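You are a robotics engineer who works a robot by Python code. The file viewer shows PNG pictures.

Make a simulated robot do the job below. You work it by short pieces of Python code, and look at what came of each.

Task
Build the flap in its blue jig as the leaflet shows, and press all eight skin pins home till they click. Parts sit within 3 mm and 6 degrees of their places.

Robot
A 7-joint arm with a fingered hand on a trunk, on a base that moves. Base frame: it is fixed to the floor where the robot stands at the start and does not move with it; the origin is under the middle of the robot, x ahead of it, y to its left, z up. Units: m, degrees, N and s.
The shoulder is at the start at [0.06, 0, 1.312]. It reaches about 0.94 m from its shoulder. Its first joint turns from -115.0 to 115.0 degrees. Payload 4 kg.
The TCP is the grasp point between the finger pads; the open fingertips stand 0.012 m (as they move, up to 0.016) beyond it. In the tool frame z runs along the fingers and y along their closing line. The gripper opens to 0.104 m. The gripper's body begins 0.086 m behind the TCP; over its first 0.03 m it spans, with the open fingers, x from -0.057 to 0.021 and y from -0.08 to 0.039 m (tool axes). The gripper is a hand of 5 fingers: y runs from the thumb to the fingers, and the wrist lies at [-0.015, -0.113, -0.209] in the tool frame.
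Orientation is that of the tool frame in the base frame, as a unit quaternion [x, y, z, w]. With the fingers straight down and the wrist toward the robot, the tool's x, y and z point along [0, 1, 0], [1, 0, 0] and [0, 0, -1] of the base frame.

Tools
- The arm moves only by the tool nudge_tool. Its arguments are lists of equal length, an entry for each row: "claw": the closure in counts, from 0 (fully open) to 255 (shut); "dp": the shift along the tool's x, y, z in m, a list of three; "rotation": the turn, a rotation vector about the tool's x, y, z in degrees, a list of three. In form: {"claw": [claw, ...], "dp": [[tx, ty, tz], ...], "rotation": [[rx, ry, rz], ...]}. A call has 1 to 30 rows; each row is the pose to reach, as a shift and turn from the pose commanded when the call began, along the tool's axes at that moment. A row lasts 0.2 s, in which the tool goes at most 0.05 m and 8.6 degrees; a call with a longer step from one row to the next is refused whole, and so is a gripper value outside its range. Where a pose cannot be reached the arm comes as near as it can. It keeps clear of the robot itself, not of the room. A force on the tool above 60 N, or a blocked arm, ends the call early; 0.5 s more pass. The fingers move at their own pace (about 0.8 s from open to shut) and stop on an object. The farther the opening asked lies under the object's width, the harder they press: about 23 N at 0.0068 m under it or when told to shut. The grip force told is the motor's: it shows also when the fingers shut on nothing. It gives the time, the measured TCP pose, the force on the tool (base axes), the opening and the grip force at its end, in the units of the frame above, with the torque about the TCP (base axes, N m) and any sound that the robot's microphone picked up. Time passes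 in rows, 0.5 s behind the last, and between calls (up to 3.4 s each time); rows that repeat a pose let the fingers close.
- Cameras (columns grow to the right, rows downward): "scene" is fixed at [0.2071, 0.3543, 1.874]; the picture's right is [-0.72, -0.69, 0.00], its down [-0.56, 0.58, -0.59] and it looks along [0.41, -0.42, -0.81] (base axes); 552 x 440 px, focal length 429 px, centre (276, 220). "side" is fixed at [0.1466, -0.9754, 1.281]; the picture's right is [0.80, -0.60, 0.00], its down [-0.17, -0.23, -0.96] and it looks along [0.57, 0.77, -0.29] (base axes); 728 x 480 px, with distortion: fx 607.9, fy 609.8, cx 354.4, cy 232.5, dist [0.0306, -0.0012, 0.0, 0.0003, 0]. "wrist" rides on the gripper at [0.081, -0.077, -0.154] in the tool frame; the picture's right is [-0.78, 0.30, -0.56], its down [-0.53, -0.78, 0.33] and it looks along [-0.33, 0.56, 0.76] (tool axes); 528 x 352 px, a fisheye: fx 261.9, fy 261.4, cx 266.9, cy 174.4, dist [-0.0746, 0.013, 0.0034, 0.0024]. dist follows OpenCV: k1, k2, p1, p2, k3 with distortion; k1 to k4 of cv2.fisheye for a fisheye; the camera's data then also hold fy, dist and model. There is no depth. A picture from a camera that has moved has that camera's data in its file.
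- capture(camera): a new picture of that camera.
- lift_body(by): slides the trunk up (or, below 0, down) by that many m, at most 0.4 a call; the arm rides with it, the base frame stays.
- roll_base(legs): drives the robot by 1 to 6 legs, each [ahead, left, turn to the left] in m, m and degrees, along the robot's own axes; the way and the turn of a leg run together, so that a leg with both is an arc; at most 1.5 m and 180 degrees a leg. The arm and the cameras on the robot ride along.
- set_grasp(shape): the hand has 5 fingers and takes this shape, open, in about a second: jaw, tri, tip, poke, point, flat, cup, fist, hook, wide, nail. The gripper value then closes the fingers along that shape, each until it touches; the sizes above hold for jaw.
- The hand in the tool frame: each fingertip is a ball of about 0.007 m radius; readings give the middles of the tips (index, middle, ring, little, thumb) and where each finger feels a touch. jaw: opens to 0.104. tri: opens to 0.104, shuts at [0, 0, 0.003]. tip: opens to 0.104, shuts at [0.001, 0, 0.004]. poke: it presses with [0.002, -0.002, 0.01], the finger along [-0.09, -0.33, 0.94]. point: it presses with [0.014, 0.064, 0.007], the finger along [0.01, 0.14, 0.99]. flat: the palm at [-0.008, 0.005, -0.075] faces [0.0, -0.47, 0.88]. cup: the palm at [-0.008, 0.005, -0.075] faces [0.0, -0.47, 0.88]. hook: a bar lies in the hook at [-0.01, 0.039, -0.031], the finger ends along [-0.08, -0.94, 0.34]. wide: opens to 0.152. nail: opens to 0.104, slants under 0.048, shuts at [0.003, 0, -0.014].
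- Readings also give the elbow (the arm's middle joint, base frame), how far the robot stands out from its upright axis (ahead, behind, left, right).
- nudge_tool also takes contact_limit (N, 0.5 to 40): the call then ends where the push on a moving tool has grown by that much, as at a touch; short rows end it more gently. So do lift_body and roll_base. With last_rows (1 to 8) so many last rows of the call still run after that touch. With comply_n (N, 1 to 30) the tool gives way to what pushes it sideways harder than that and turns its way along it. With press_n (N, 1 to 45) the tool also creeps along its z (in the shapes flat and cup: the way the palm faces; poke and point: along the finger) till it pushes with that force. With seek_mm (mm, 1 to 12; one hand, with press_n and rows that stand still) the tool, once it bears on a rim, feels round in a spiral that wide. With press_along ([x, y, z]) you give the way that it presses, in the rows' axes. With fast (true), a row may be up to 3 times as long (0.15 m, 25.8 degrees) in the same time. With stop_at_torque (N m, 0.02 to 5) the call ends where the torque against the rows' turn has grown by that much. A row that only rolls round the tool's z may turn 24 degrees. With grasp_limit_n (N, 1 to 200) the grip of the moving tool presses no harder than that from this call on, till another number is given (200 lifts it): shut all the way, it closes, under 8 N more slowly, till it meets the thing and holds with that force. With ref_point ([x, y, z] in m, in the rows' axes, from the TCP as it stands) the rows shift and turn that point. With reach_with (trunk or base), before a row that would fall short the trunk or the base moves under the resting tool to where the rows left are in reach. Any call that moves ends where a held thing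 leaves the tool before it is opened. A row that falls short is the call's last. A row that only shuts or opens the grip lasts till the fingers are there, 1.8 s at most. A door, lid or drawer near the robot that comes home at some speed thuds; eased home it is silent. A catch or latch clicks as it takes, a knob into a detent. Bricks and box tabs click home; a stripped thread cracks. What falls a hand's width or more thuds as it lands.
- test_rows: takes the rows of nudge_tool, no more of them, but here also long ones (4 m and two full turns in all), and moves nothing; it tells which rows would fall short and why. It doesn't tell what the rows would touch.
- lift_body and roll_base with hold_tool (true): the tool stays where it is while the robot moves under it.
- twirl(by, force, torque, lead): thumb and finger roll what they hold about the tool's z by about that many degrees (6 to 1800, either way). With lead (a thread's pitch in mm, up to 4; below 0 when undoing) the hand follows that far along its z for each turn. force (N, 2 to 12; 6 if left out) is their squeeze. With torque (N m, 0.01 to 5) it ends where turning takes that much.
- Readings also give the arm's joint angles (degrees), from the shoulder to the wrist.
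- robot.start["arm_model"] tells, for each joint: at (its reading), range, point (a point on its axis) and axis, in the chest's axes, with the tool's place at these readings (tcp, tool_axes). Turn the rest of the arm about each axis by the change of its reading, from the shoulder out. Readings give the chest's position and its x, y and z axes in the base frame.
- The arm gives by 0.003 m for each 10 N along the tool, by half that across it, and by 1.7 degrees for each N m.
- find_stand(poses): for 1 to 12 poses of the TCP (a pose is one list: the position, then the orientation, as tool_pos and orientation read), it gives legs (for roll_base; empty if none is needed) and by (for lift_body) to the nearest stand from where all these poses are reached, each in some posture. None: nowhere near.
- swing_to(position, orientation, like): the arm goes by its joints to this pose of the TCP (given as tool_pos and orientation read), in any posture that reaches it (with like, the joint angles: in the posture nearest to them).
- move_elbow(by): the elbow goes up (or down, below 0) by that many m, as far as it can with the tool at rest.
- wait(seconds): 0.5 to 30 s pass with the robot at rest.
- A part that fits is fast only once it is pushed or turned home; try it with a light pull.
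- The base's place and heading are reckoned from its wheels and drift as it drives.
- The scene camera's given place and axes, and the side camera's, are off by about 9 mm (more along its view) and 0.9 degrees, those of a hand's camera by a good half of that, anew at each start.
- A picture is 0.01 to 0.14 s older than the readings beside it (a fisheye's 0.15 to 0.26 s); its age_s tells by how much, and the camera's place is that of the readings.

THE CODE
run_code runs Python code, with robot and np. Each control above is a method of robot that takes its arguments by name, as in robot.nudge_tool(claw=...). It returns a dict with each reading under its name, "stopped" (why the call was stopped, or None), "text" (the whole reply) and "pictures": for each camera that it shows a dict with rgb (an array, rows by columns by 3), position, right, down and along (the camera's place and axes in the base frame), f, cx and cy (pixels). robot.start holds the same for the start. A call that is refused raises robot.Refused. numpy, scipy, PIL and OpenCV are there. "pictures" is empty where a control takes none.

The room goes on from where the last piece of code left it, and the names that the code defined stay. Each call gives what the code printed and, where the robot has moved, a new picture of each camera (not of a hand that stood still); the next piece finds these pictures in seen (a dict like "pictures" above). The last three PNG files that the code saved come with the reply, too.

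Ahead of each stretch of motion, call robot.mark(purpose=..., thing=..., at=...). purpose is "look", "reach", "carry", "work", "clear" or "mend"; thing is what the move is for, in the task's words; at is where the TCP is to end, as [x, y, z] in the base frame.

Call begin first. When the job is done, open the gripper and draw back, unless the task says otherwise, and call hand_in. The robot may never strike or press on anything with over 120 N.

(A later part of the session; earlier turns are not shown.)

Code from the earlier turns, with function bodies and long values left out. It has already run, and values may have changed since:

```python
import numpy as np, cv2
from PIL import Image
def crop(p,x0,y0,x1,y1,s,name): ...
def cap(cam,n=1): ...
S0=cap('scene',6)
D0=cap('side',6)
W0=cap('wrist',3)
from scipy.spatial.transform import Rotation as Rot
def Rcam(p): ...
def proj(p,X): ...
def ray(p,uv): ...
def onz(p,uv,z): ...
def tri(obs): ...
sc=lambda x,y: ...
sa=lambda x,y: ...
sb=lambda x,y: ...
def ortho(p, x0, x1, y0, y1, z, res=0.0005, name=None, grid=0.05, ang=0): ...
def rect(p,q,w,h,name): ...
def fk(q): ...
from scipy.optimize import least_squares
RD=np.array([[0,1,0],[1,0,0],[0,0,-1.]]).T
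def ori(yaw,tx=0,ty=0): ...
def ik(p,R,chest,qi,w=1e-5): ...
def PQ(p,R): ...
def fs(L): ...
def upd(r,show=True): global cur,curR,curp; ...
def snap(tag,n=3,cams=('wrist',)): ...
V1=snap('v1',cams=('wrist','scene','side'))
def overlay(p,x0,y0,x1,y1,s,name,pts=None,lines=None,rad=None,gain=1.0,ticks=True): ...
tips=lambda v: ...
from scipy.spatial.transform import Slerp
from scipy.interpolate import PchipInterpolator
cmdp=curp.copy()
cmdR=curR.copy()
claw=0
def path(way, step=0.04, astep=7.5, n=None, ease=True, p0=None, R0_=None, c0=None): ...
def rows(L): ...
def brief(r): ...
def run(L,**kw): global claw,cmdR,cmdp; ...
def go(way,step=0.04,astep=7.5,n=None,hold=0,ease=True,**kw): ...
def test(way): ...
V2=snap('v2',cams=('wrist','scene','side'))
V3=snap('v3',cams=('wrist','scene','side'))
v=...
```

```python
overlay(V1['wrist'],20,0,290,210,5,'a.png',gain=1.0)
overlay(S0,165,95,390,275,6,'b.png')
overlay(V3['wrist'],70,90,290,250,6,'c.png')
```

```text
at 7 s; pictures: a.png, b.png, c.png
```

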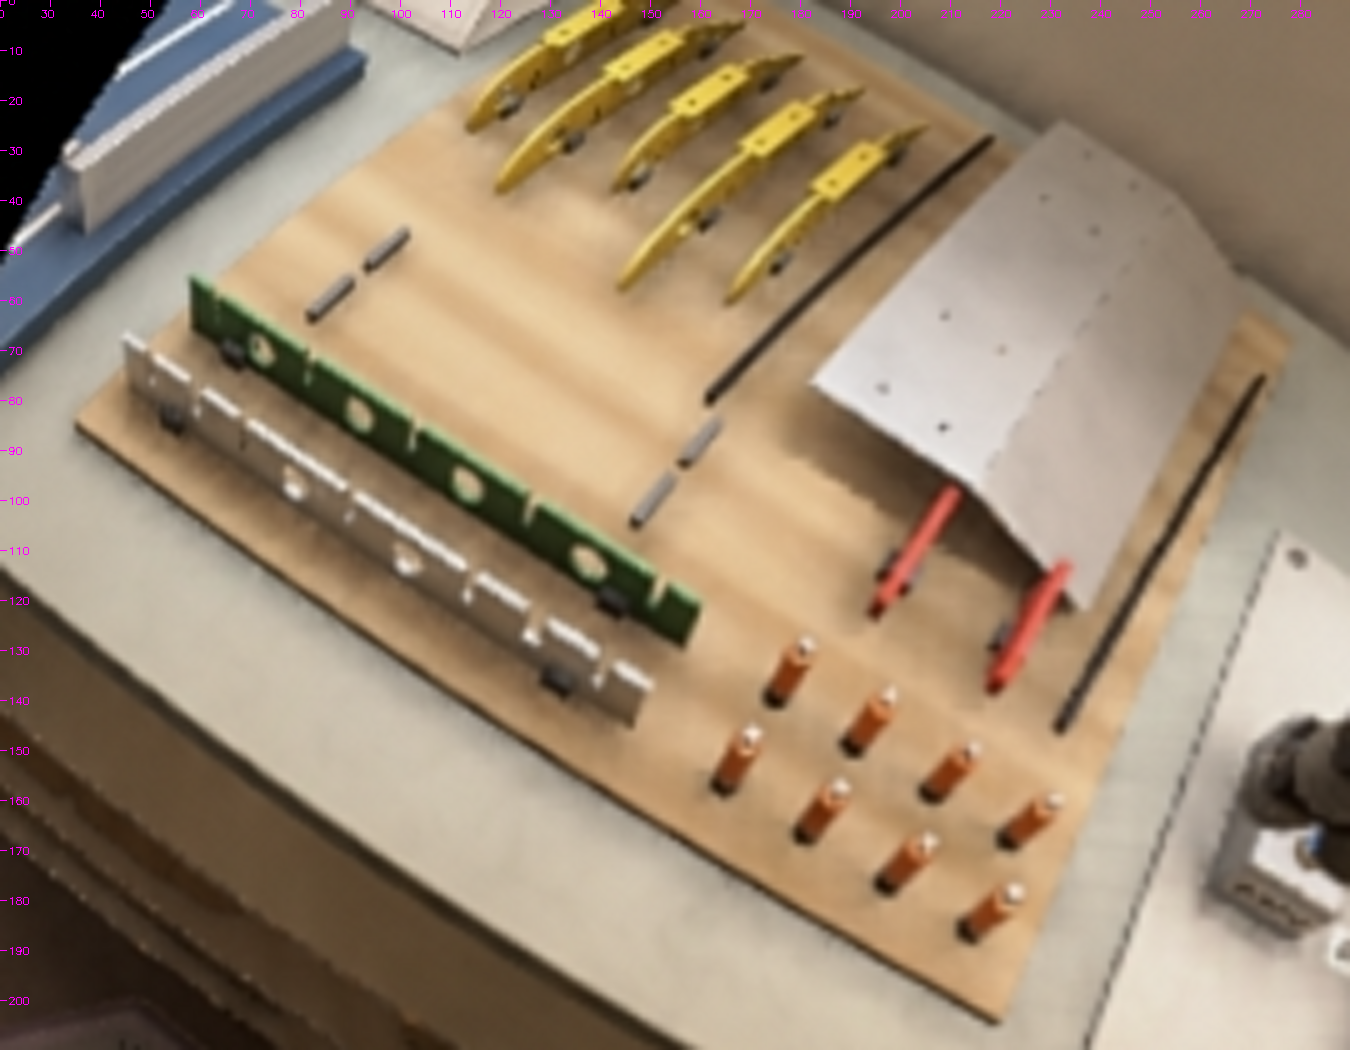

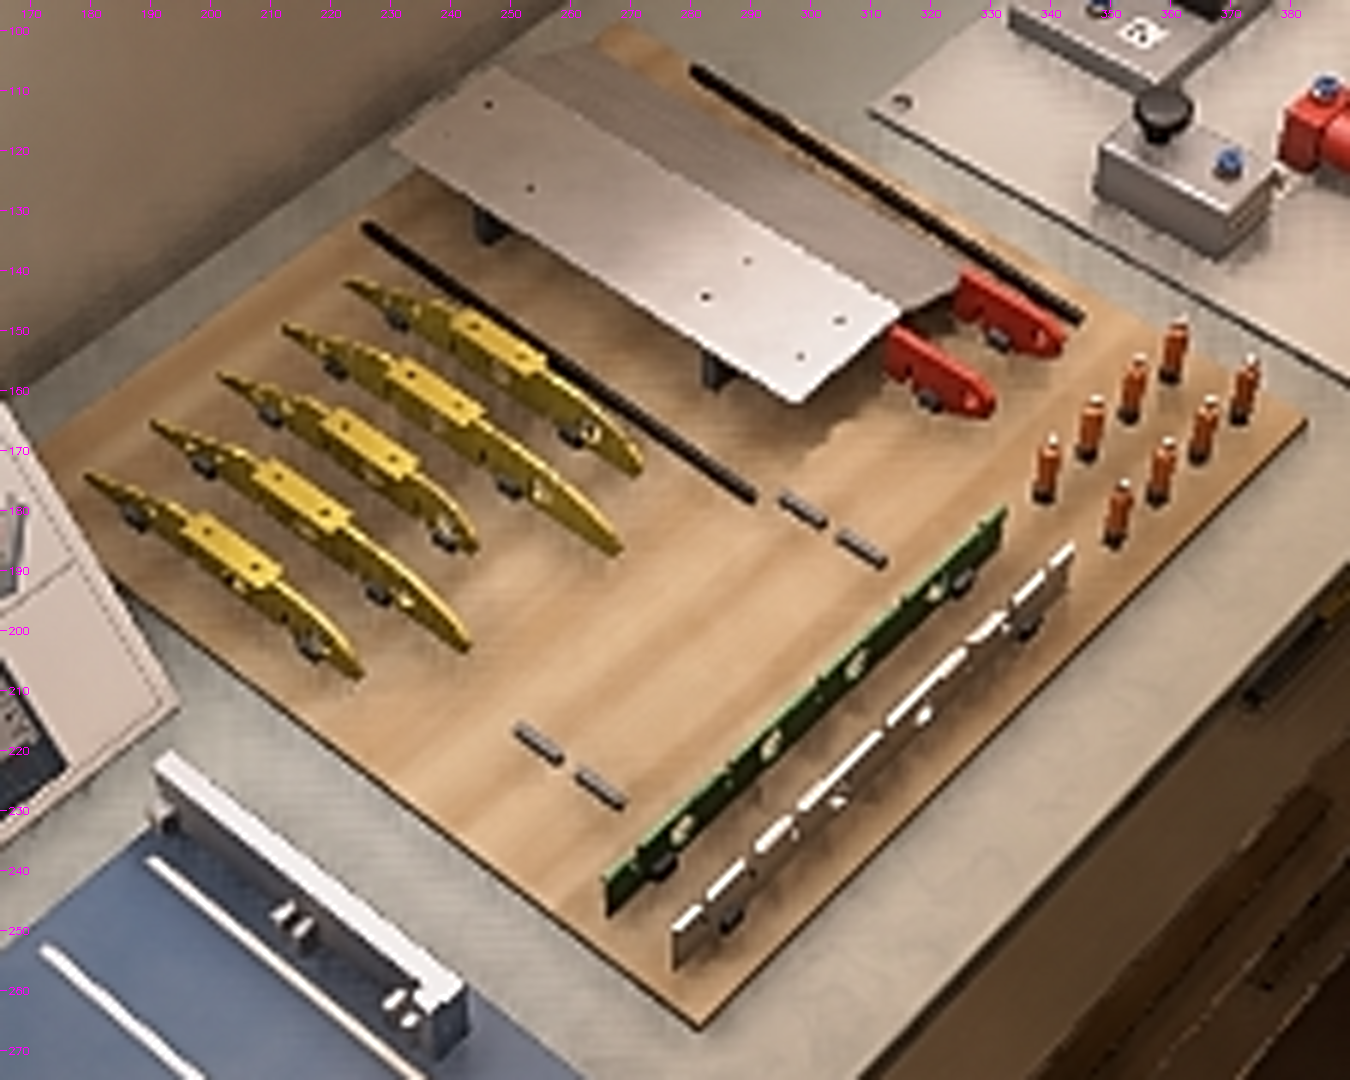

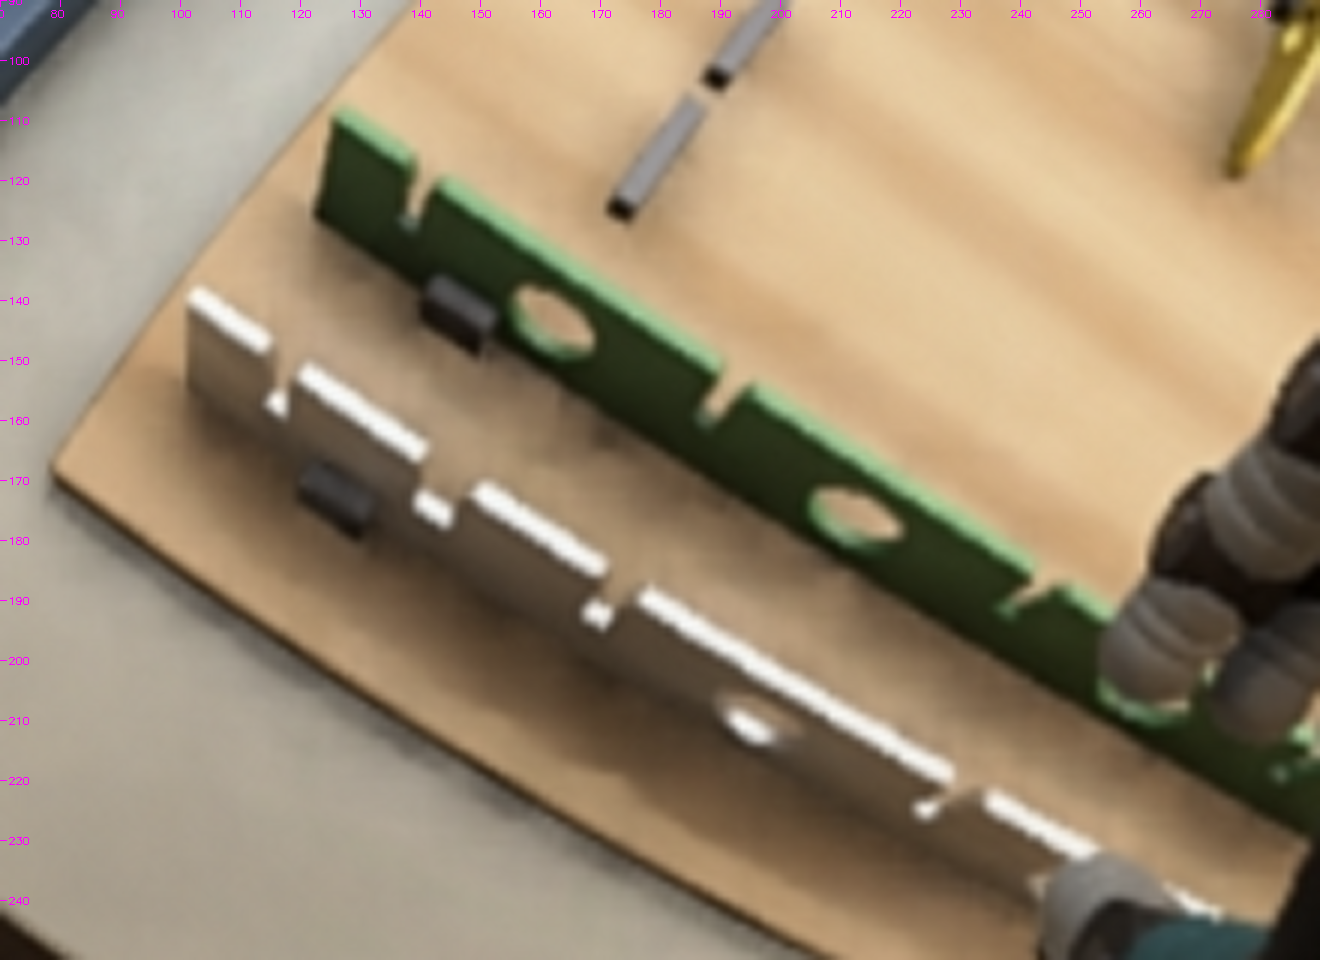

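```python
print(cur['pictures'].keys(), seen['wrist']['position'], V3['wrist']['position'])
def lum(p):
    if 'L' not in p: p['L']=p['rgb'].astype(np.float32).mean(2)
    return p['L']
def blob(p,uv,r=2.5,sg=0.9):
    L=lum(p); x0,y0=uv
    xs=np.arange(int(x0-r),int(x0+r)+1); ys=np.arange(int(y0-r),int(y0+r)+1); X,Y=np.meshgrid(xs,ys)
    m=(np.hypot(X+.5-x0,Y+.5-y0)<=r)&(X>=0)&(Y>=0); X=X[m];Y=Y[m]; I=L[Y,X]
    def f(a): return a[2]+a[3]*np.exp(-((X+.5-a[0])**2+(Y+.5-a[1])**2)/(2*a[4]**2))+a[5]*(X-x0)+a[6]*(Y-y0)-I
    s=least_squares(f,[x0,y0,np.median(I),I.min()-np.median(I),sg,0,0],loss='soft_l1',f_scale=5)
    return s.x[:2] if np.hypot(*(s.x[:2]-uv))<1 else np.array(uv)
OBS=[]
def add(v,f,d,sig=.5):
    for k,xy in d.items():
        uv=np.array(f(*xy),float); s=sig
        if k[0]=='h' or k[1:2]=='_': uv=blob(v,uv,2.3); s=.3
        OBS.append((v,k,uv,s))
S0['cam']='scene';D0['cam']='side';W0['cam']='wrist'
w1,w2,w3=V1['wrist'],V2['wrist'],V3['wrist']
add(w1,lambda x,y:(20+x/5,y/5),dict(a_f=(564,33),b_f=(627,67),b_b=(663,44),c_f=(692,102),c_b=(727,77),d_f=(762,143),d_b=(795,117),e_f=(833,183),e_b=(864,157),h1=(882,388),h2=(943,427),h3=(945,316),h4=(1002,350),h5=(1044,198),h6=(1096,230),h7=(1087,155),h8=(1134,186),snl=(810,383),sfl=(1062,120),FL=(76,423),FR=(1000,1020),BR=(1295,340),g1=(261,348),g2=(359,413),g3=(468,484),g4=(590,562),p1=(752,734),p2=(841,787),p3=(929,841),p4=(1016,893),p5=(807,646),p6=(891,695),p7=(974,749),p8=(1055,801),gl=(125,338),gr=(652,688),screw=(1298,557),wRf=(79,175)))
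add(S0,lambda x,y:(165+x/6,95+y/6),dict(a_f=(254,567),a_b=(206,531),b_f=(322,512),b_b=(277,477),c_f=(392,458),c_b=(345,425),d_f=(460,406),d_b=(411,374),e_f=(521,355),e_b=(474,324),h1=(800,356),h2=(840,320),h3=(706,296),h4=(748,261),h5=(530,188),h8=(488,104),snl=(797,404),sfl=(390,146),FL=(698,1026),FR=(1307,420),BR=(615,25),g1=(682,828),g2=(770,744),g3=(856,663),g4=(936,592),p1=(1124,485),p2=(1168,443),p3=(1211,402),p4=(1251,360),p5=(1053,440),p6=(1096,401),p7=(1139,359),p8=(1180,322),screw=(902,102),gl=(675,930),gr=(1073,545),wRf=(464,984),wRb=(169,752)))
add(S0,sc,dict(jFL=(350,1195),jFR=(768,772),l5f=(701,806),l1f=(334,1049),l2f=(431,986),l3f=(526,922),l4f=(616,863),l1b=(136,850),l2b=(218,780),l3b=(295,714),leafTR=(246,128)))
add(w2,lambda x,y:(x/3.5,y/3.5),dict(b_f=(653,29),c_f=(716,67),c_b=(743,46),d_f=(783,110),d_b=(807,89),e_f=(851,156),e_b=(871,133),h1=(930,364),h2=(986,407),h3=(968,292),h4=(1016,329),h5=(1019,186),h6=(1060,219),h7=(1039,148),h8=(1076,176),snl=(868,356),sfl=(1017,115),FL=(110,358),g1=(303,291),g2=(411,367),g3=(534,450),g4=(671,539),p1=(870,737),p2=(951,784),p5=(907,638),p7=(1049,731),gl=(161,273),gr=(762,686),wRf=(120,98),screw=(1116,1034)))
add(w3,lambda x,y:(x/3,y/3),dict(a_f=(709,63),a_b=(724,45),b_f=(776,110),b_b=(790,89),c_f=(845,161),c_b=(854,139),d_f=(908,209),d_b=(914,185),e_f=(969,259),e_b=(971,236),FL=(235.5,502.5),FR=(1136,945),g1=(487.5,430),g2=(639,527),gl=(306,417),l5f=(41,343),wRf=(211,172),h7=(1081,236),sfl=(1059,204),screw=(1166,997),p2=(1072,846)))
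add(D0,sb,dict(h1=(520,311),h2=(589,338),h3=(627,273),h4=(694,297),h5=(816,204),h6=(883,225),h7=(900,171),h8=(967,190),snl=(436,305),sfl=(868,150),p1=(242,466),p2=(321,505),p3=(406,548),p4=(498,594),p5=(337,431),p6=(416,467),p7=(502,506),p8=(594,549),FR=(500,803),BR=(1311,366),screw=(1225,537),e_f=(531,201),e_b=(580,188),d_f=(452,172),d_b=(499,160)))
add(D0,lambda x,y:(230+x/6,230+y/6),dict(g1=(396,287),g2=(526,354),g3=(670,425),g4=(828,501),gl=(178,213),gr=(840,552),FL=(79,340)))
add(D0,sa,dict(jFL=(68,295),jFR=(443,515),l5f=(411,467),l1f=(259,290),l2f=(297,326),l3f=(331,369),l4f=(369,416),l1b=(635,215),l2b=(703,242),l3b=(780,271),wRf=(620,342),wRb=(1013,256)))
add(D0,lambda x,y:(255+x/6,95+y/6),dict(leafTR=(991,135)))
CAL={'scene':np.zeros(6),'side':np.zeros(6),'wrist':np.zeros(6)}
def cor(p,c=None,e=None):
    # corrected camera; c: shift (cam axes, m), turn (cam axes, rad)
    c=CAL[p['cam']] if c is None else c
    e=p.get('e') if e is None else e
    R=Rcam(p).T; pos=p['position']+R@c[:3]; R=R@Rot.from_rotvec(c[3:6]).as_matrix()
    if e is not None: pos=pos+e[:3]; R=Rot.from_rotvec(e[3:]).as_matrix()@R
    q=dict(p); q.update(position=pos,right=R[:,0],down=R[:,1],along=R[:,2]); return q
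def BA(OBS,sp=.0004,sr=.001,verbose=True):
    names=sorted({o[1] for o in OBS}); names=[n for n in names if sum(o[1]==n for o in OBS)>1]
    vs=[]; 
    for o in OBS:
        if not any(o[0] is v for v in vs): vs.append(o[0])
    ws=[v for v in vs if v['cam']=='wrist']
    X0=np.array([tri([(cor(o[0]),o[2]) for o in OBS if o[1]==n])[0] for n in names])
    G=[(v,[names.index(o[1]) for o in OBS if o[0] is v and o[1] in names],np.array([o[2] for o in OBS if o[0] is v and o[1] in names]),np.array([o[3] for o in OBS if o[0] is v and o[1] in names])) for v in vs]
    def f(x,det=False):
        C={'scene':x[:6],'side':x[6:12],'wrist':x[12:18]}; E=x[18:18+6*len(ws)].reshape(-1,6); X=x[18+6*len(ws):].reshape(-1,3); r=[];dd=[]
        for v,ix,uv,s in G:
            e=next((E[i] for i,w in enumerate(ws) if w is v),np.zeros(6))
            d=proj(cor(v,C[v['cam']],e),X[ix])-uv; dd.append(d); d=d/s[:,None]; r.append((d/(1+(d/3)**2)**.25).ravel())
        if det: return dd
        r+=[x[:6]/([.007]*3+[.01]*3),x[6:12]/([.007]*3+[.01]*3),x[12:18]/([.003]*3+[.006]*3),(E/([sp]*3+[sr]*3)).ravel()]
        return np.concatenate(r)
    s=least_squares(f,np.r_[CAL['scene'],CAL['side'],CAL['wrist'],np.zeros(6*len(ws)),X0.ravel()],x_scale=1e-3); x=s.x
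    CAL.update(scene=x[:6],side=x[6:12],wrist=x[12:18])
    for i,w in enumerate(ws): w['e']=x[18+6*i:24+6*i]; print(w.get('tag'),w['e'][:3]*1e3,np.degrees(w['e'][3:]))
    for k,c in CAL.items(): print(k,c[:3]*1e3,np.degrees(c[3:]))
    for (v,ix,uv,_),d in zip(G,f(x,True)): print(v['cam'],v.get('tag'),'rms',np.sqrt((d**2).mean()).round(2),[(names[i],np.round(a,1)) for i,a in zip(ix,d) if np.hypot(*a)>1])
    return dict(zip(names,x[18+6*len(ws):].reshape(-1,3)))
PT=BA(OBS)
for k,v in PT.items(): print(k,v)
```

```text
dict_keys([]) [ 0.5287 -0.1458  1.1296] [ 0.5287 -0.1458  1.1296]
v1 [0.0671 0.0326 0.0348] [ 0.0459  0.0089 -0.0402]
v2 [-0.0851  0.3309 -0.0135] [0.0188 0.0334 0.035 ]
v3 [ 0.0246 -0.3633 -0.0269] [-0.0628 -0.0461  0.0034]
scene [ -2.2891   1.8926 -13.9886] [-0.2687 -0.0748 -0.0266]
side [ 7.6466  9.6088 -2.471 ] [-0.1278  0.0959  0.1812]
wrist [-0.1657 -0.2007  0.3886] [0.0514 0.0245 0.1154]
wrist v1 rms 0.24 []
scene None rms 0.24 []
wrist v2 rms 19.62 [('screw', array([  27.6, -149.4]))]
wrist v3 rms 22.69 [('e_f', array([-0.5,  1. ])), ('FR', array([-1.4, -0.3])), ('screw', array([  13.1, -145.7])), ('p2', array([13.6,  4.2]))]
side None rms 0.19 []
BR [ 1.1075 -0.5343  0.8683]
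FL [ 0.591  -0.0608  0.8671]
FR [ 0.6119 -0.5577  0.8684]
a_b [ 0.9458 -0.0788  0.9053]
a_f [ 0.9128 -0.0828  0.9069]
b_b [ 0.9486 -0.1283  0.9064]
b_f [ 0.9157 -0.13    0.9058]
c_b [ 0.9504 -0.176   0.9055]
c_f [ 0.9158 -0.1777  0.907 ]
d_b [ 0.9509 -0.2233  0.9067]
d_f [ 0.9175 -0.2259  0.9073]
e_b [ 0.9551 -0.2716  0.9048]
e_f [ 0.9202 -0.2728  0.9068]
g1 [ 0.662  -0.1248  0.8873]
g2 [ 0.6649 -0.1896  0.8869]
g3 [ 0.6677 -0.2536  0.8866]
g4 [ 0.6705 -0.3183  0.8869]
gl [ 0.6184 -0.0744  0.9044]
gr [ 0.631  -0.3734  0.9051]
h1 [ 0.8126 -0.371   0.9114]
h2 [ 0.8137 -0.4052  0.9112]
h3 [ 0.8766 -0.369   0.9116]
h4 [ 0.8787 -0.402   0.9114]
h5 [ 1.0054 -0.3623  0.912 ]
h6 [ 1.0068 -0.3966  0.9122]
h7 [ 1.069  -0.3603  0.9131]
h8 [ 1.0711 -0.3934  0.9125]
jFL [0.5534 0.3493 0.8828]
jFR [ 0.5709 -0.0035  0.88  ]
l1b [0.8178 0.3135 0.8841]
l1f [0.625  0.3051 0.8832]
l2b [0.8202 0.2492 0.8847]
l2f [0.6154 0.2409 0.8831]
l3b [0.8243 0.1851 0.8844]
l3f [0.6038 0.1748 0.8834]
l4f [0.5925 0.1099 0.883 ]
l5f [0.5812 0.0458 0.8829]
leafTR [ 1.0489 -0.0124  1.1271]
p1 [ 0.6331 -0.4153  0.9139]
p2 [ 0.6356 -0.4526  0.9131]
p3 [ 0.6364 -0.491   0.9142]
p4 [ 0.6383 -0.5288  0.9142]
p5 [ 0.6776 -0.4135  0.9137]
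p6 [ 0.6795 -0.4509  0.914 ]
p7 [ 0.6807 -0.4888  0.914 ]
p8 [ 0.6824 -0.5267  0.9142]
screw [ 0.9313 -0.5963  0.8695]
sfl [ 1.0834 -0.3325  0.914 ]
snl [ 0.7923 -0.3442  0.9103]
wRb [0.8442 0.0255 0.9242]
wRf [0.6565 0.0167 0.9242]
at 7 s; pictures: none, as the robot has not moved
```

```python
OBS=[o for o in OBS if not((o[1]=='screw' and (o[0] is w2 or o[0] is w3)) or (o[1]=='p2' and o[0] is w3))]
PT=BA(OBS)
for k in ('gl','gr','g1','g4','FL','FR','l5f','l1f','p1','h1'): print(k,PT[k])
a=overlay(cor(V1['side']),250,100,450,200,4,None,tips(V1['side']),rad=.007,gain=1.4)
b=overlay(cor(V2['side']),250,170,450,270,4,None,tips(V2['side']),rad=.007,gain=1.4)
c=overlay(cor(V3['side']),250,190,450,290,4,None,tips(V3['side']),rad=.007,gain=1.4)
Image.fromarray(np.vstack([a,b,c])).save('a.png')
print(cur['fingertips'])
```

```text
v1 [ 0.0953  0.0398 -0.0571] [ 0.0184  0.0178 -0.0407]
v2 [-0.1393  0.2477  0.1409] [0.0111 0.0416 0.0437]
v3 [ 0.0501 -0.2986 -0.0992] [-0.0243 -0.064  -0.0032]
scene [ -3.3401   1.8874 -14.9875] [-0.2745 -0.0318 -0.07  ]
side [ 6.1034  7.0237 -1.4377] [-0.2656  0.1623  0.1146]
wrist [-0.027   0.341   0.9721] [ 0.1643 -0.0411  0.1474]
wrist v1 rms 0.22 []
scene None rms 0.23 []
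wrist v2 rms 0.26 []
wrist v3 rms 0.33 []
side None rms 0.16 []
gl [ 0.6185 -0.0743  0.9042]
gr [ 0.6307 -0.3731  0.9058]
g1 [ 0.662  -0.1246  0.8873]
g4 [ 0.6702 -0.3182  0.8875]
FL [ 0.5911 -0.0606  0.8669]
FR [ 0.612  -0.5568  0.869 ]
l5f [0.5814 0.0461 0.8824]
l1f [0.6255 0.3055 0.8817]
p1 [ 0.6328 -0.4149  0.9147]
h1 [ 0.8123 -0.3707  0.9118]
[[0.0064, 0.0233, 0.0043], [-0.0112, 0.0233, 0.0041], [-0.0265, 0.0239, 0.0], [-0.0424, 0.0267, -0.0118], [-0.0002, -0.0236, 0.0028]]
at 7 s; pictures: a.png
```

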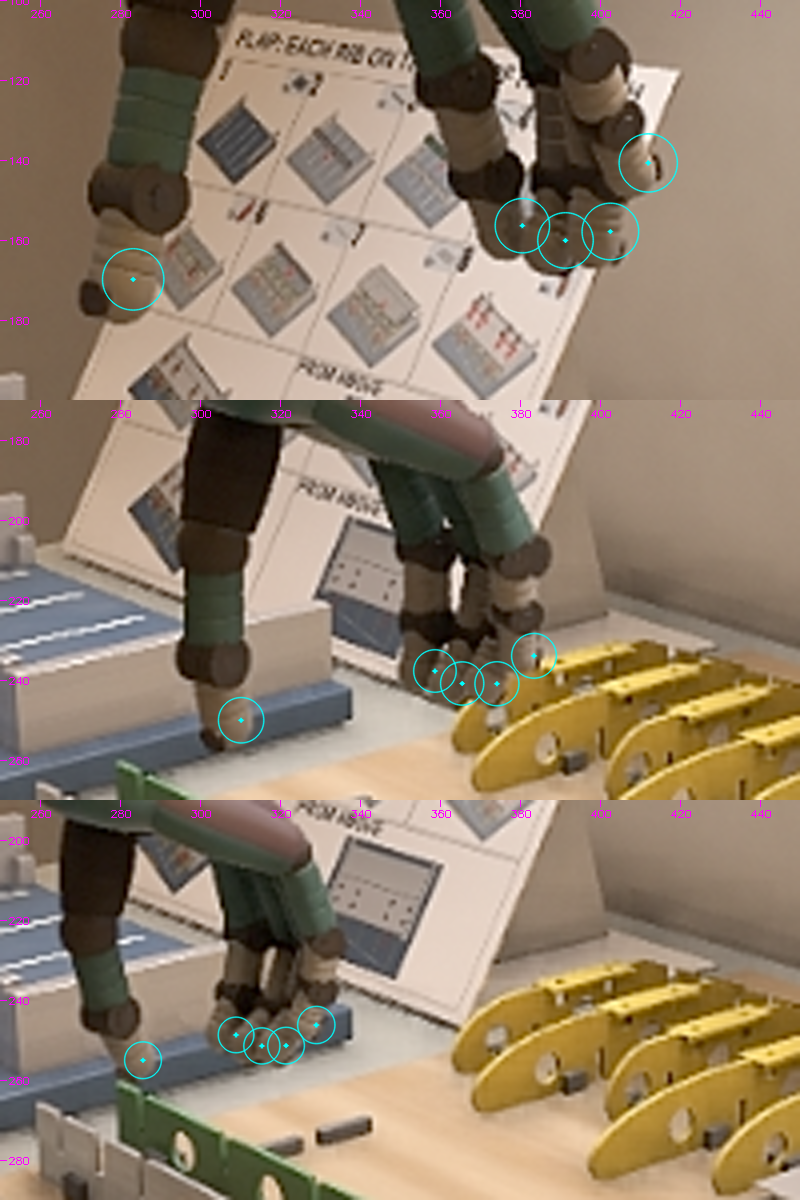

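```python
MP=np.array([0.0806,-0.0773,-0.1537])
MR=Rot.from_matrix([(Rcam(v)@v['tR']).T for v in (W0,w1,w2,w3)]).mean().as_matrix()  # cam axes in tool frame (columns)
def toolof(v):
    R=Rot.from_matrix(Rcam(v).T@MR.T).as_matrix(); return v['position']-R@MP,R
for v in (w1,w2,w3):
    p,R=toolof(v); print(p,v['tp'],np.degrees(Rot.from_matrix(R@RD.T).as_rotvec()),np.degrees(Rot.from_matrix(v['tR']@RD.T).as_rotvec()))
p,R=toolof(w3); cmdp=(p+curp)/2; cmdR=R
go([([.6258,-.2205,.93],ori(2.35),200),([.6258,-.2205,.900],None,200)],step=.025)
V4=snap('v4',cams=('wrist','scene','side'))
print(toolof(V4['wrist'])[0])
overlay(cor(V4['wrist']),90,100,350,300,5,'a.png',tips(V4['wrist']),rad=.007,gain=1.2)
overlay(cor(V4['side']),240,230,400,360,7,'b.png',tips(V4['side']),rad=.007,gain=1.2)
```

```text
[ 0.4809 -0.5103  1.1688] [ 0.4805 -0.5105  1.1699] [0.0808 0.0631 0.0271] [0.081 0.081 0.   ]
[ 0.5696 -0.3831  1.0376] [ 0.5702 -0.3812  1.0378] [0.0905 0.0971 1.588 ] [0.081  0.081  1.6207]
[ 0.6078 -0.224   0.9756] [ 0.6087 -0.2236  0.9758] [0.0848 0.1375 1.5959] [0.081  0.081  1.7005]
t 8.6 pos [ 0.6231 -0.2225  0.8974] pos-cmd mm [-2.7 -2.  -2.6] rot-cmd [-0.16 -0.17  0.24] F [0.4, 0.3, -0.2] T [0.0, 0.02, 0.0] open 0.0245 grip 0.1 q [86.7, 101.0, 51.8, 125.9, 19.1, -47.1, -111.9] stopped None
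   > joints allow a turn about the tool's z of: [20.0, -230.0]
[ 0.6228 -0.2224  0.8977]
at 9 s; pictures: scene, wrist, side, a.png, b.png
```

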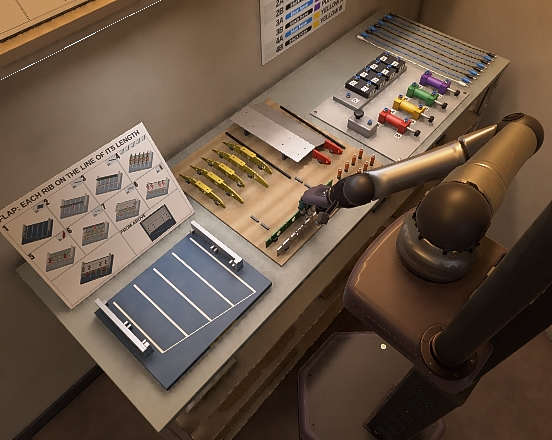

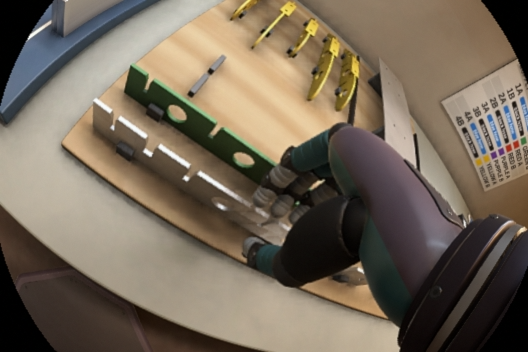

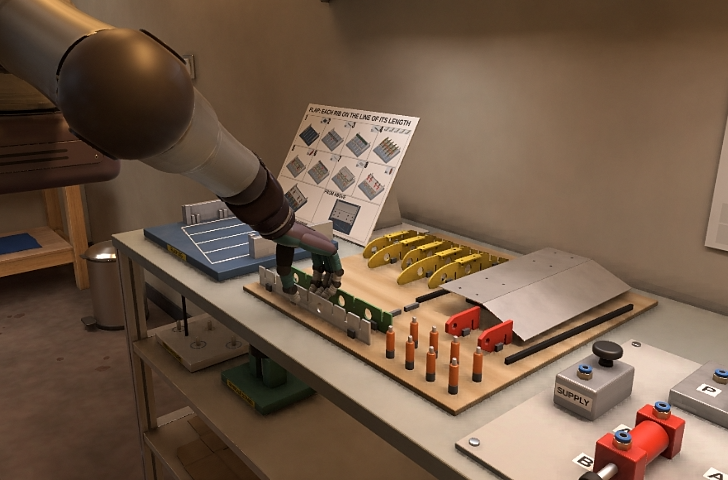

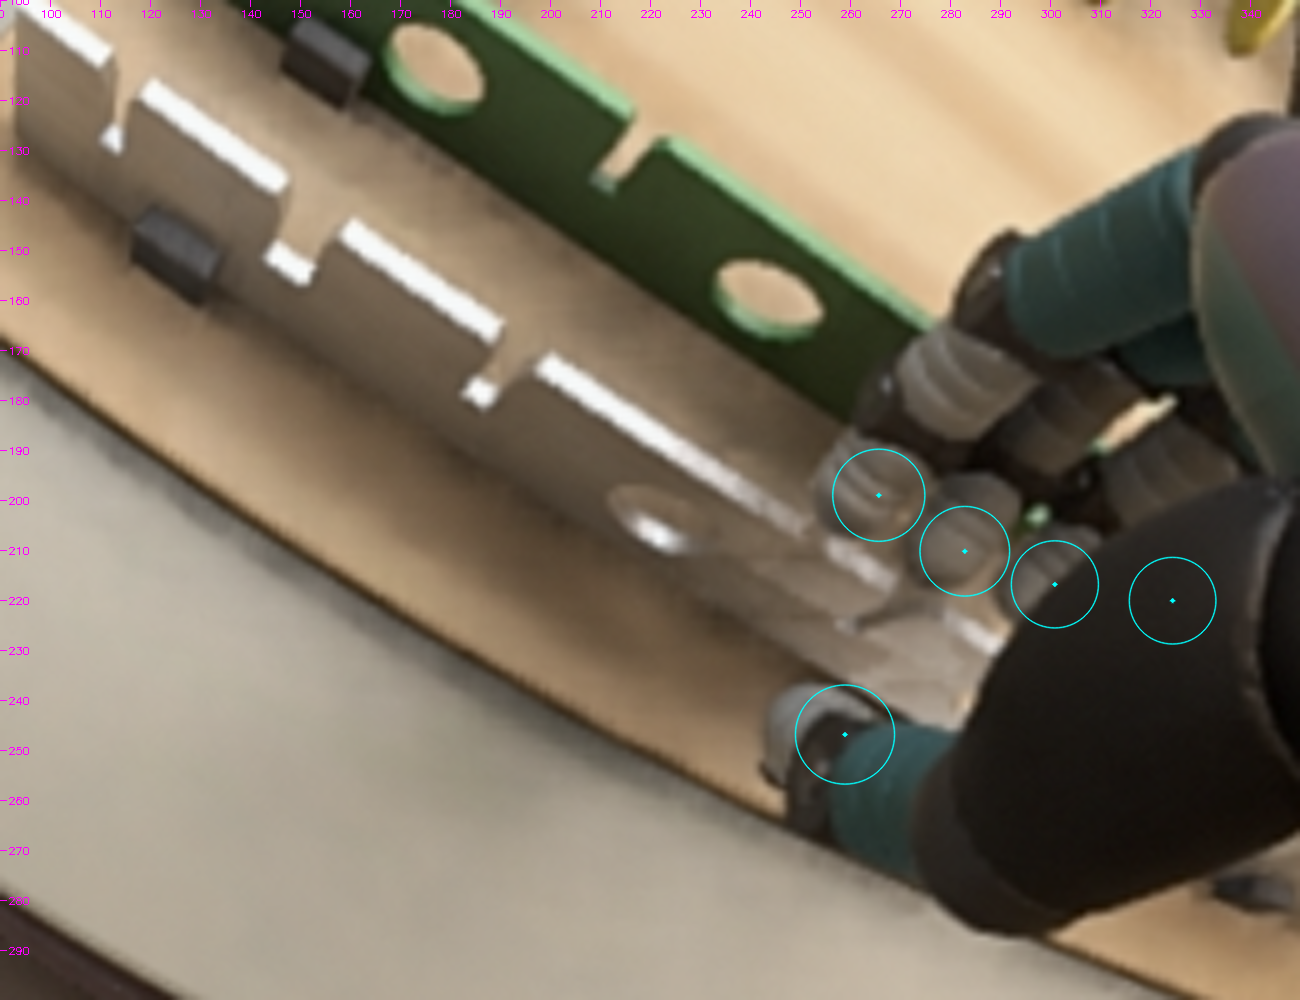

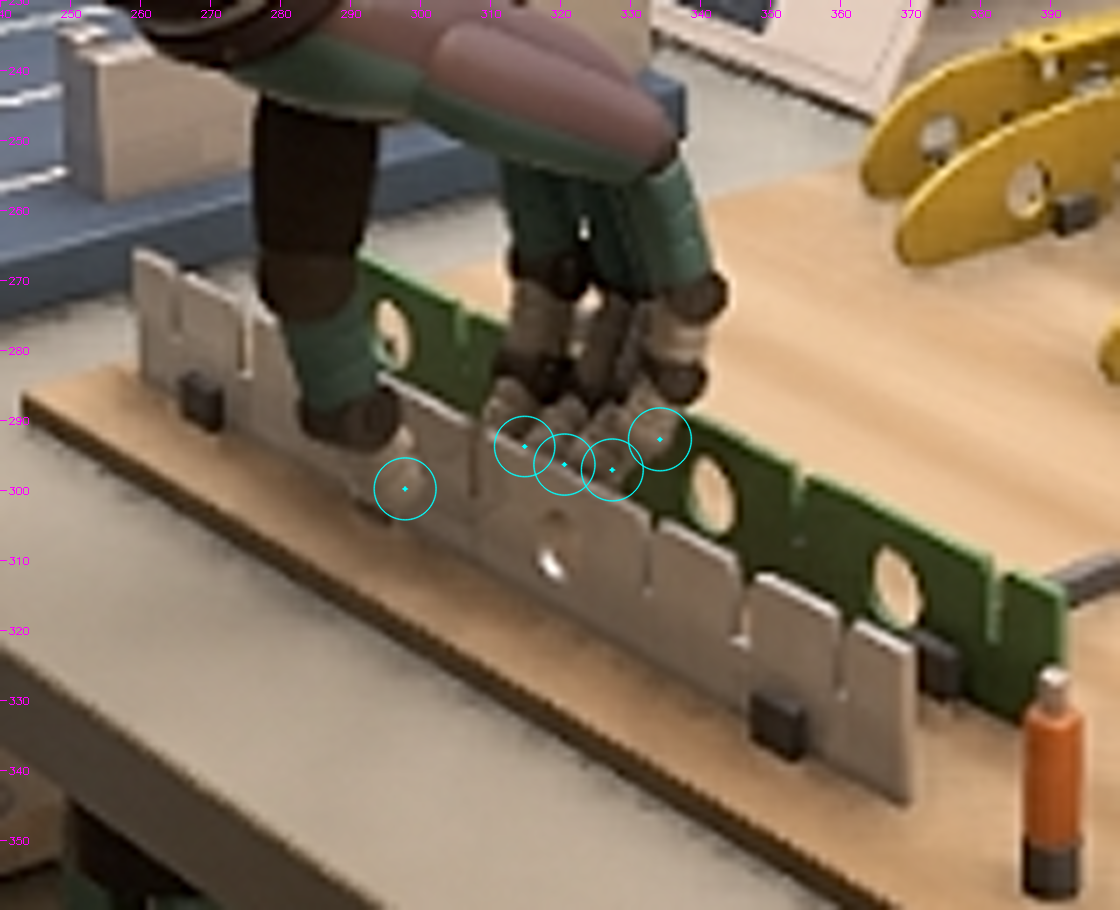

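```python
def plane_img(p,O,U,V,u0,u1,v0,v1,res=0.0002,grid=0.01,gain=1.0,name=None):
    # picture right = U, up = V
    O,U,V=map(np.array,(O,U,V))
    us=np.arange(u0,u1,res)+res/2; vs=np.arange(v1,v0,-res)-res/2; A,B=np.meshgrid(us,vs)
    uv=proj(p,O+A.reshape(-1,1)*U+B.reshape(-1,1)*V).astype(np.float32)-.5
    im=cv2.remap(p['rgb'],uv[:,0].reshape(A.shape),uv[:,1].reshape(A.shape),cv2.INTER_CUBIC)
    if gain!=1: im=(255*(im/255.)**(1/gain)).astype(np.uint8)
    if grid:
        for u in np.arange(np.ceil(u0/grid)*grid,u1,grid):
            j=int(round((u-u0)/res)); cv2.line(im,(j,0),(j,8),(0,255,255),1); cv2.putText(im,'%d'%round(u*1e3),(j-10,19),0,.35,(0,255,255),1)
        for v in np.arange(np.ceil(v0/grid)*grid,v1,grid):
            i=int(round((v1-v)/res)); cv2.line(im,(0,i),(8,i),(0,255,255),1); cv2.putText(im,'%d'%round(v*1e3),(10,i+4),0,.35,(0,255,255),1)
    if name: Image.fromarray(im).save(name)
    return im
def axes(yaw): a=np.radians(yaw); return np.array([np.cos(a),np.sin(a),0]),np.array([-np.sin(a),np.cos(a),0]),np.array([0,0,1.])
ex,ey,ez=axes(2.34); w4=V4['wrist']
O=np.array([.6246,-.2237,.868])-.0015*ex
ims=[plane_img(cor(v),O,-ey,ez,-.16,.16,-.01,.05,.00022,gain=1.2) for v in (w4,w2,D0)]
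O=np.array([.6661,-.2214,.868])-.0015*ex
ims+=[plane_img(cor(v),O,-ey,ez,-.16,.16,-.01,.05,.00022,gain=1.4) for v in (w4,w2)]
Image.fromarray(np.vstack(ims)).save('a.png')
```

```text
at 9 s; pictures: a.png
```

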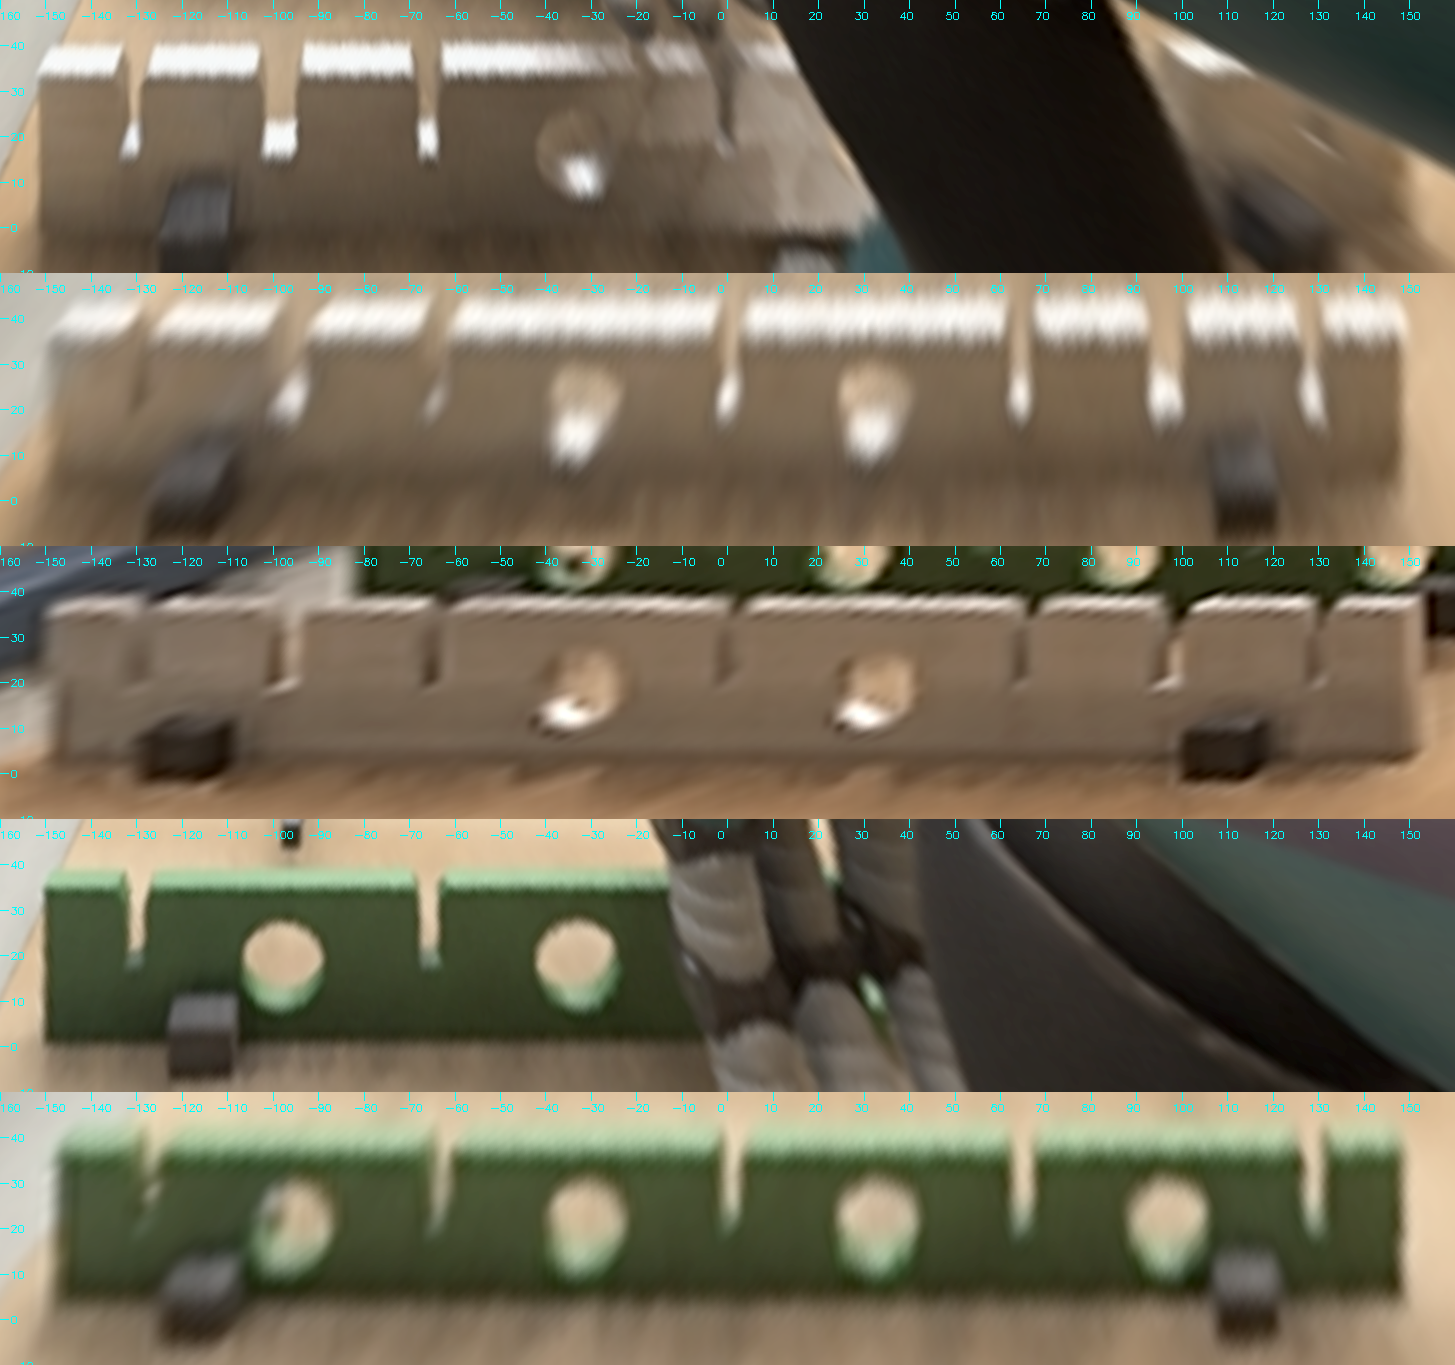

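```python
from scipy.ndimage import map_coordinates, gaussian_filter
class Prism:
    # profile in the plane of axes (a,b), extruded along the third from lo to hi; holes: list of polygons
    def __init__(s,prof,ax,lo,hi,holes=(),smooth=False):
        s.prof=np.array(prof,float); s.ax=ax; s.lo=lo; s.hi=hi; s.holes=[np.array(h,float) for h in holes]; s.smooth=smooth
        s.c=[i for i in range(3) if i not in ax][0]
    def lift(s,P,w):
        X=np.zeros((len(P),3)); X[:,s.ax[0]]=P[:,0]; X[:,s.ax[1]]=P[:,1]; X[:,s.c]=w; return X
    def edges(s):
        E=[]
        for k,P in enumerate([s.prof]+s.holes):
            A,B=s.lift(P,s.lo),s.lift(P,s.hi)
            E+=[np.stack([A,np.roll(A,-1,0)],1),np.stack([B,np.roll(B,-1,0)],1)]
            if k==0 and not s.smooth:
                d0=P-np.roll(P,1,0); d1=np.roll(P,-1,0)-P
                if getattr(s,'sharp',None) is None: s.sharp=(d0*d1).sum(1)/np.linalg.norm(d0,axis=1)/np.linalg.norm(d1,axis=1)<.85
                E.append(np.stack([A,B],1)[s.sharp])
        return np.concatenate(E)
    def inside2(s,Q):
        ins=np.zeros(len(Q),bool)
        for P in [s.prof]+s.holes:
            a=P[None];b=np.roll(P,-1,0)[None];x=Q[:,:1];y=Q[:,1:]
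            with np.errstate(all='ignore'): cr=((a[...,1]>y)!=(b[...,1]>y))&(x<(b[...,0]-a[...,0])*(y-a[...,1])/(b[...,1]-a[...,1])+a[...,0])
            ins^=cr.sum(1)%2==1
        return ins
    def hits(s,X,C,eps=3e-4):
        # is the way from X to C blocked (local coordinates)
        D=C-X; D/=np.linalg.norm(D,axis=1)[:,None]; X=X+D*eps; h=np.zeros(len(X),bool); ax=list(s.ax)
        with np.errstate(all='ignore'):
            for w in (s.lo,s.hi):
                t=(w-X[:,s.c])/D[:,s.c]; ok=t>0
                if ok.any(): h[ok]|=s.inside2((X+D*t[:,None])[ok][:,ax])
            for P in [s.prof]+s.holes:
                e=(np.roll(P,-1,0)-P)[None]; d=D[:,None][...,ax]; q=P[None]-X[:,None][...,ax]
                den=d[...,0]*e[...,1]-d[...,1]*e[...,0]; t=(q[...,0]*e[...,1]-q[...,1]*e[...,0])/den; u=(q[...,0]*d[...,1]-q[...,1]*d[...,0])/den
                w=X[:,s.c][:,None]+t*D[:,s.c][:,None]; h|=((t>0)&(u>=0)&(u<=1)&(w>s.lo)&(w<s.hi)).any(1)
        return h
def box(x0,x1,y0,y1,z0,z1): return Prism([(x0,y0),(x1,y0),(x1,y1),(x0,y1)],(0,1),z0,z1)
def circ(a,b,r,n=16): t=np.arange(n)*2*np.pi/n; return np.stack([a+r*np.cos(t),b+r*np.sin(t)],1)
def spar(grey,H=.034,T=.003,ws=.004,L=.15):
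    sl=[(k*.065,ws) for k in range(-2,3)]+([(-.0975,.007),(.0975,.007)] if grey else []); P=[(-L,0),(L,0),(L,H)]
    for u,w in sorted(sl,reverse=True): P+=[(u+w/2+.0015,H),(u+w/2,H-.004),(u+w/2,H/2),(u-w/2,H/2),(u-w/2,H-.004),(u-w/2-.0015,H)]
    P.append((-L,H))
    return [Prism(P,(1,2),-T/2,T/2,[circ(u,H/2,.008 if grey else .009) for u in ([-.0325,.0325] if grey else [-.0975,-.0325,.0325,.0975])])]
def pose(x,y,z,yaw=0,rx=0,ry=0): return (np.array([x,y,z],float),Rot.from_euler('ZYX',[yaw,ry,rx],degrees=True).as_matrix())
def handmask(v,pad=2):
    m=np.zeros(v['rgb'].shape[:2],np.uint8)
    if v['cam']!='wrist': return m
    m[v['rgb'].max(2)<6]=1
    cv2.fillPoly(m,[np.array([(288,146),(326,124),(345,119),(378,135),(462,222),(490,210),(528,230),(528,352),(394,352),(362,272),(348,268),(296,291),(272,280),(275,240),(305,205),(300,180)],np.int32)],1)
    tp,tR=toolof(v); U=proj(v,tp+v['tips']@tR.T)
    for i,u in enumerate(U):
        c=(int(u[0]-3),int(u[1])); cv2.circle(m,c,13 if i==4 else 11,1,-1); cv2.line(m,c,(290,262) if i==4 else (300+12*i,160+6*i),1,30 if i==4 else 26)
    return cv2.dilate(m,np.ones((2*pad+1,2*pad+1),np.uint8))
def allE(bodies): return np.concatenate([np.concatenate([p.edges() for p in B])@R.T+t for B,(t,R) in bodies])
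def samples(c,bodies,occ=(),sp=2.5,mask=None,minlen=2.5):
    E=allE(bodies); a,b=proj(c,E[:,0]),proj(c,E[:,1]); l=np.linalg.norm(a-b,axis=1); n=np.where(l>minlen,np.clip(l/sp,1,150),0).astype(int)
    ix=np.repeat(np.arange(len(E)),n); t=np.concatenate([(np.arange(k)+.5)/k for k in n if k]) 
    X=E[ix,0]+(E[ix,1]-E[ix,0])*t[:,None]; uv=proj(c,X); h,w=c['rgb'].shape[:2]
    ok=(uv[:,0]>4)&(uv[:,0]<w-4)&(uv[:,1]>4)&(uv[:,1]<h-4)&((X-c['position'])@c['along']>0)
    if mask is not None: ok[ok]&=mask[uv[ok,1].astype(int),uv[ok,0].astype(int)]==0
    for B,(tt,R) in list(bodies)+list(occ):
        for p in B:
            if ok.any(): ok[ok]&=~p.hits((X[ok]-tt)@R,((c['position']-tt)@R)[None])
    ix,t,X,uv=ix[ok],t[ok],X[ok],uv[ok]; d=proj(c,X+(E[ix,1]-E[ix,0])*1e-3)-uv; d/=np.linalg.norm(d,axis=1)[:,None]
    return ix,t,X,uv,np.stack([-d[:,1],d[:,0]],1)
def search(v,uv,nr,rng=2.5,thr=6):
    if 'F' not in v: v['F']=[gaussian_filter(v['rgb'][...,k].astype(np.float32),.5) for k in range(3)]
    s=np.arange(-rng-.75,rng+.76,.25); tg=np.stack([nr[:,1],-nr[:,0]],1); I=0
    for o in (-.8,0,.8):
        Q=uv[:,None]+nr[:,None]*s[None,:,None]+o*tg[:,None]-.5
        I=I+np.stack([map_coordinates(f,[Q[...,1],Q[...,0]],order=3,mode='nearest') for f in v['F']],-1)/3
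    g=np.linalg.norm(I[:,4:]-I[:,:-4],axis=2); s=s[2:-2]
    pk=(g[:,1:-1]>=g[:,:-2])&(g[:,1:-1]>g[:,2:]); sc_=np.where(pk,np.sqrt(g[:,1:-1])*np.exp(-(s[1:-1]/rng)**2*1.2),0); j=sc_.argmax(1)+1; r=np.arange(len(j))
    a,b,c=g[r,j-1],g[r,j],g[r,j+1]; off=s[j]+.25*.5*(a-c)/np.minimum(a-2*b+c,-1e-6)
    ok=(sc_.max(1)>0)&(b>thr); return off,ok,np.minimum(b/25,1)
def efit(views,build,x0,sig,occ=lambda x:(),rngs=(3,2,1.5,1.2),names=None,cam=None,verbose=True,masks=None,extra=None):
    # build(x,v) -> bodies ; cam(x,v) -> camera
    x=np.array(x0,float); x00=x.copy(); sig=np.array(sig,float); cam=cam or (lambda x,v:cor(v))
    for rng in rngs:
        M=[]
        for k,v in enumerate(views):
            mk=handmask(v) if 'mask' not in v else v['mask']
            ix,t,X,uv,nr=samples(cam(x,v),build(x,v),occ(x),mask=mk); off,ok,w=search(v,uv,nr,rng)
            M.append((v,ix[ok],t[ok],(uv+nr*off[:,None])[ok],nr[ok],w[ok]))
        def f(z,det=False):
            x=x00+z*sig; r=[]
            for v,ix,t,m,nr,w in M:
                E=allE(build(x,v)); d=((proj(cam(x,v),E[ix,0]+(E[ix,1]-E[ix,0])*t[:,None])-m)*nr).sum(1)
                r.append(d if det else np.sign(d)*np.sqrt(np.log1p((d/(.3*rng))**2))*(.3*rng)*np.sqrt(w)/.6)
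            return r if det else np.concatenate(r+[z]+([extra(x)] if extra else []))
        s=least_squares(f,(x-x00)/sig,diff_step=None,max_nfev=12); x=x00+s.x*sig
    sd=np.sqrt(np.diag(np.linalg.inv(s.jac.T@s.jac)))*sig
    if verbose:
        print('n, mad:',[(len(d),round(float(np.median(abs(d))),2)) for d in f(s.x,True)])
        if names: print(', '.join('%s %.4f(%.4f)'%a for a in zip(names.split(),x,sd)))
    return x
def show(v,bodies,x0,y0,x1,y1,s,name,occ=(),gain=1.2,c=None,usemask=True):
    c=c or cor(v); im=overlay(c,x0,y0,x1,y1,s,None,gain=gain)
    ix,t,X,uv,nr=samples(c,bodies,occ,sp=1.0,mask=(v.get('mask',handmask(v)) if usemask else None),minlen=.5)
    for u in uv: cv2.circle(im,tuple(int(a) for a in (u-[x0,y0])*s*16),14,(0,255,255),-1,cv2.LINE_AA,4)
    if name: Image.fromarray(im).save(name)
    return im
SG,SV=spar(True),spar(False)
for v in (w2,w3,w4):
    x=efit([v],lambda x,v:[(SG,pose(*x[:4])),(SV,pose(x[4],x[5],x[2],x[6]))],[.6246,-.2237,.869,2.34,.6661,-.2214,2.34],[.003,.003,.003,1,.003,.003,1],names='x y z yaw gx gy gyaw',rngs=(4,3,2,1.5,1.2))
_=show(w4,[(SG,pose(*x[:4])),(SV,pose(x[4],x[5],x[2],x[6]))],80,50,340,260,5,'a.png')
```

```text
n, mad: [(431, 0.19)]
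x 0.6257(0.0002), y -0.2229(0.0002), z 0.8684(0.0005), yaw 2.3204(0.0587), gx 0.6678(0.0003), gy -0.2211(0.0002), gyaw 2.4153(0.0586)
n, mad: [(423, 0.21)]
x 0.6242(0.0002), y -0.2238(0.0001), z 0.8710(0.0004), yaw 2.2990(0.0878), gx 0.6661(0.0002), gy -0.2221(0.0002), gyaw 2.2606(0.0610)
n, mad: [(550, 0.27)]
x 0.6239(0.0001), y -0.2229(0.0001), z 0.8695(0.0002), yaw 2.4227(0.0499), gx 0.6658(0.0002), gy -0.2211(0.0001), gyaw 2.4152(0.0734)
at 9 s; pictures: a.png
```

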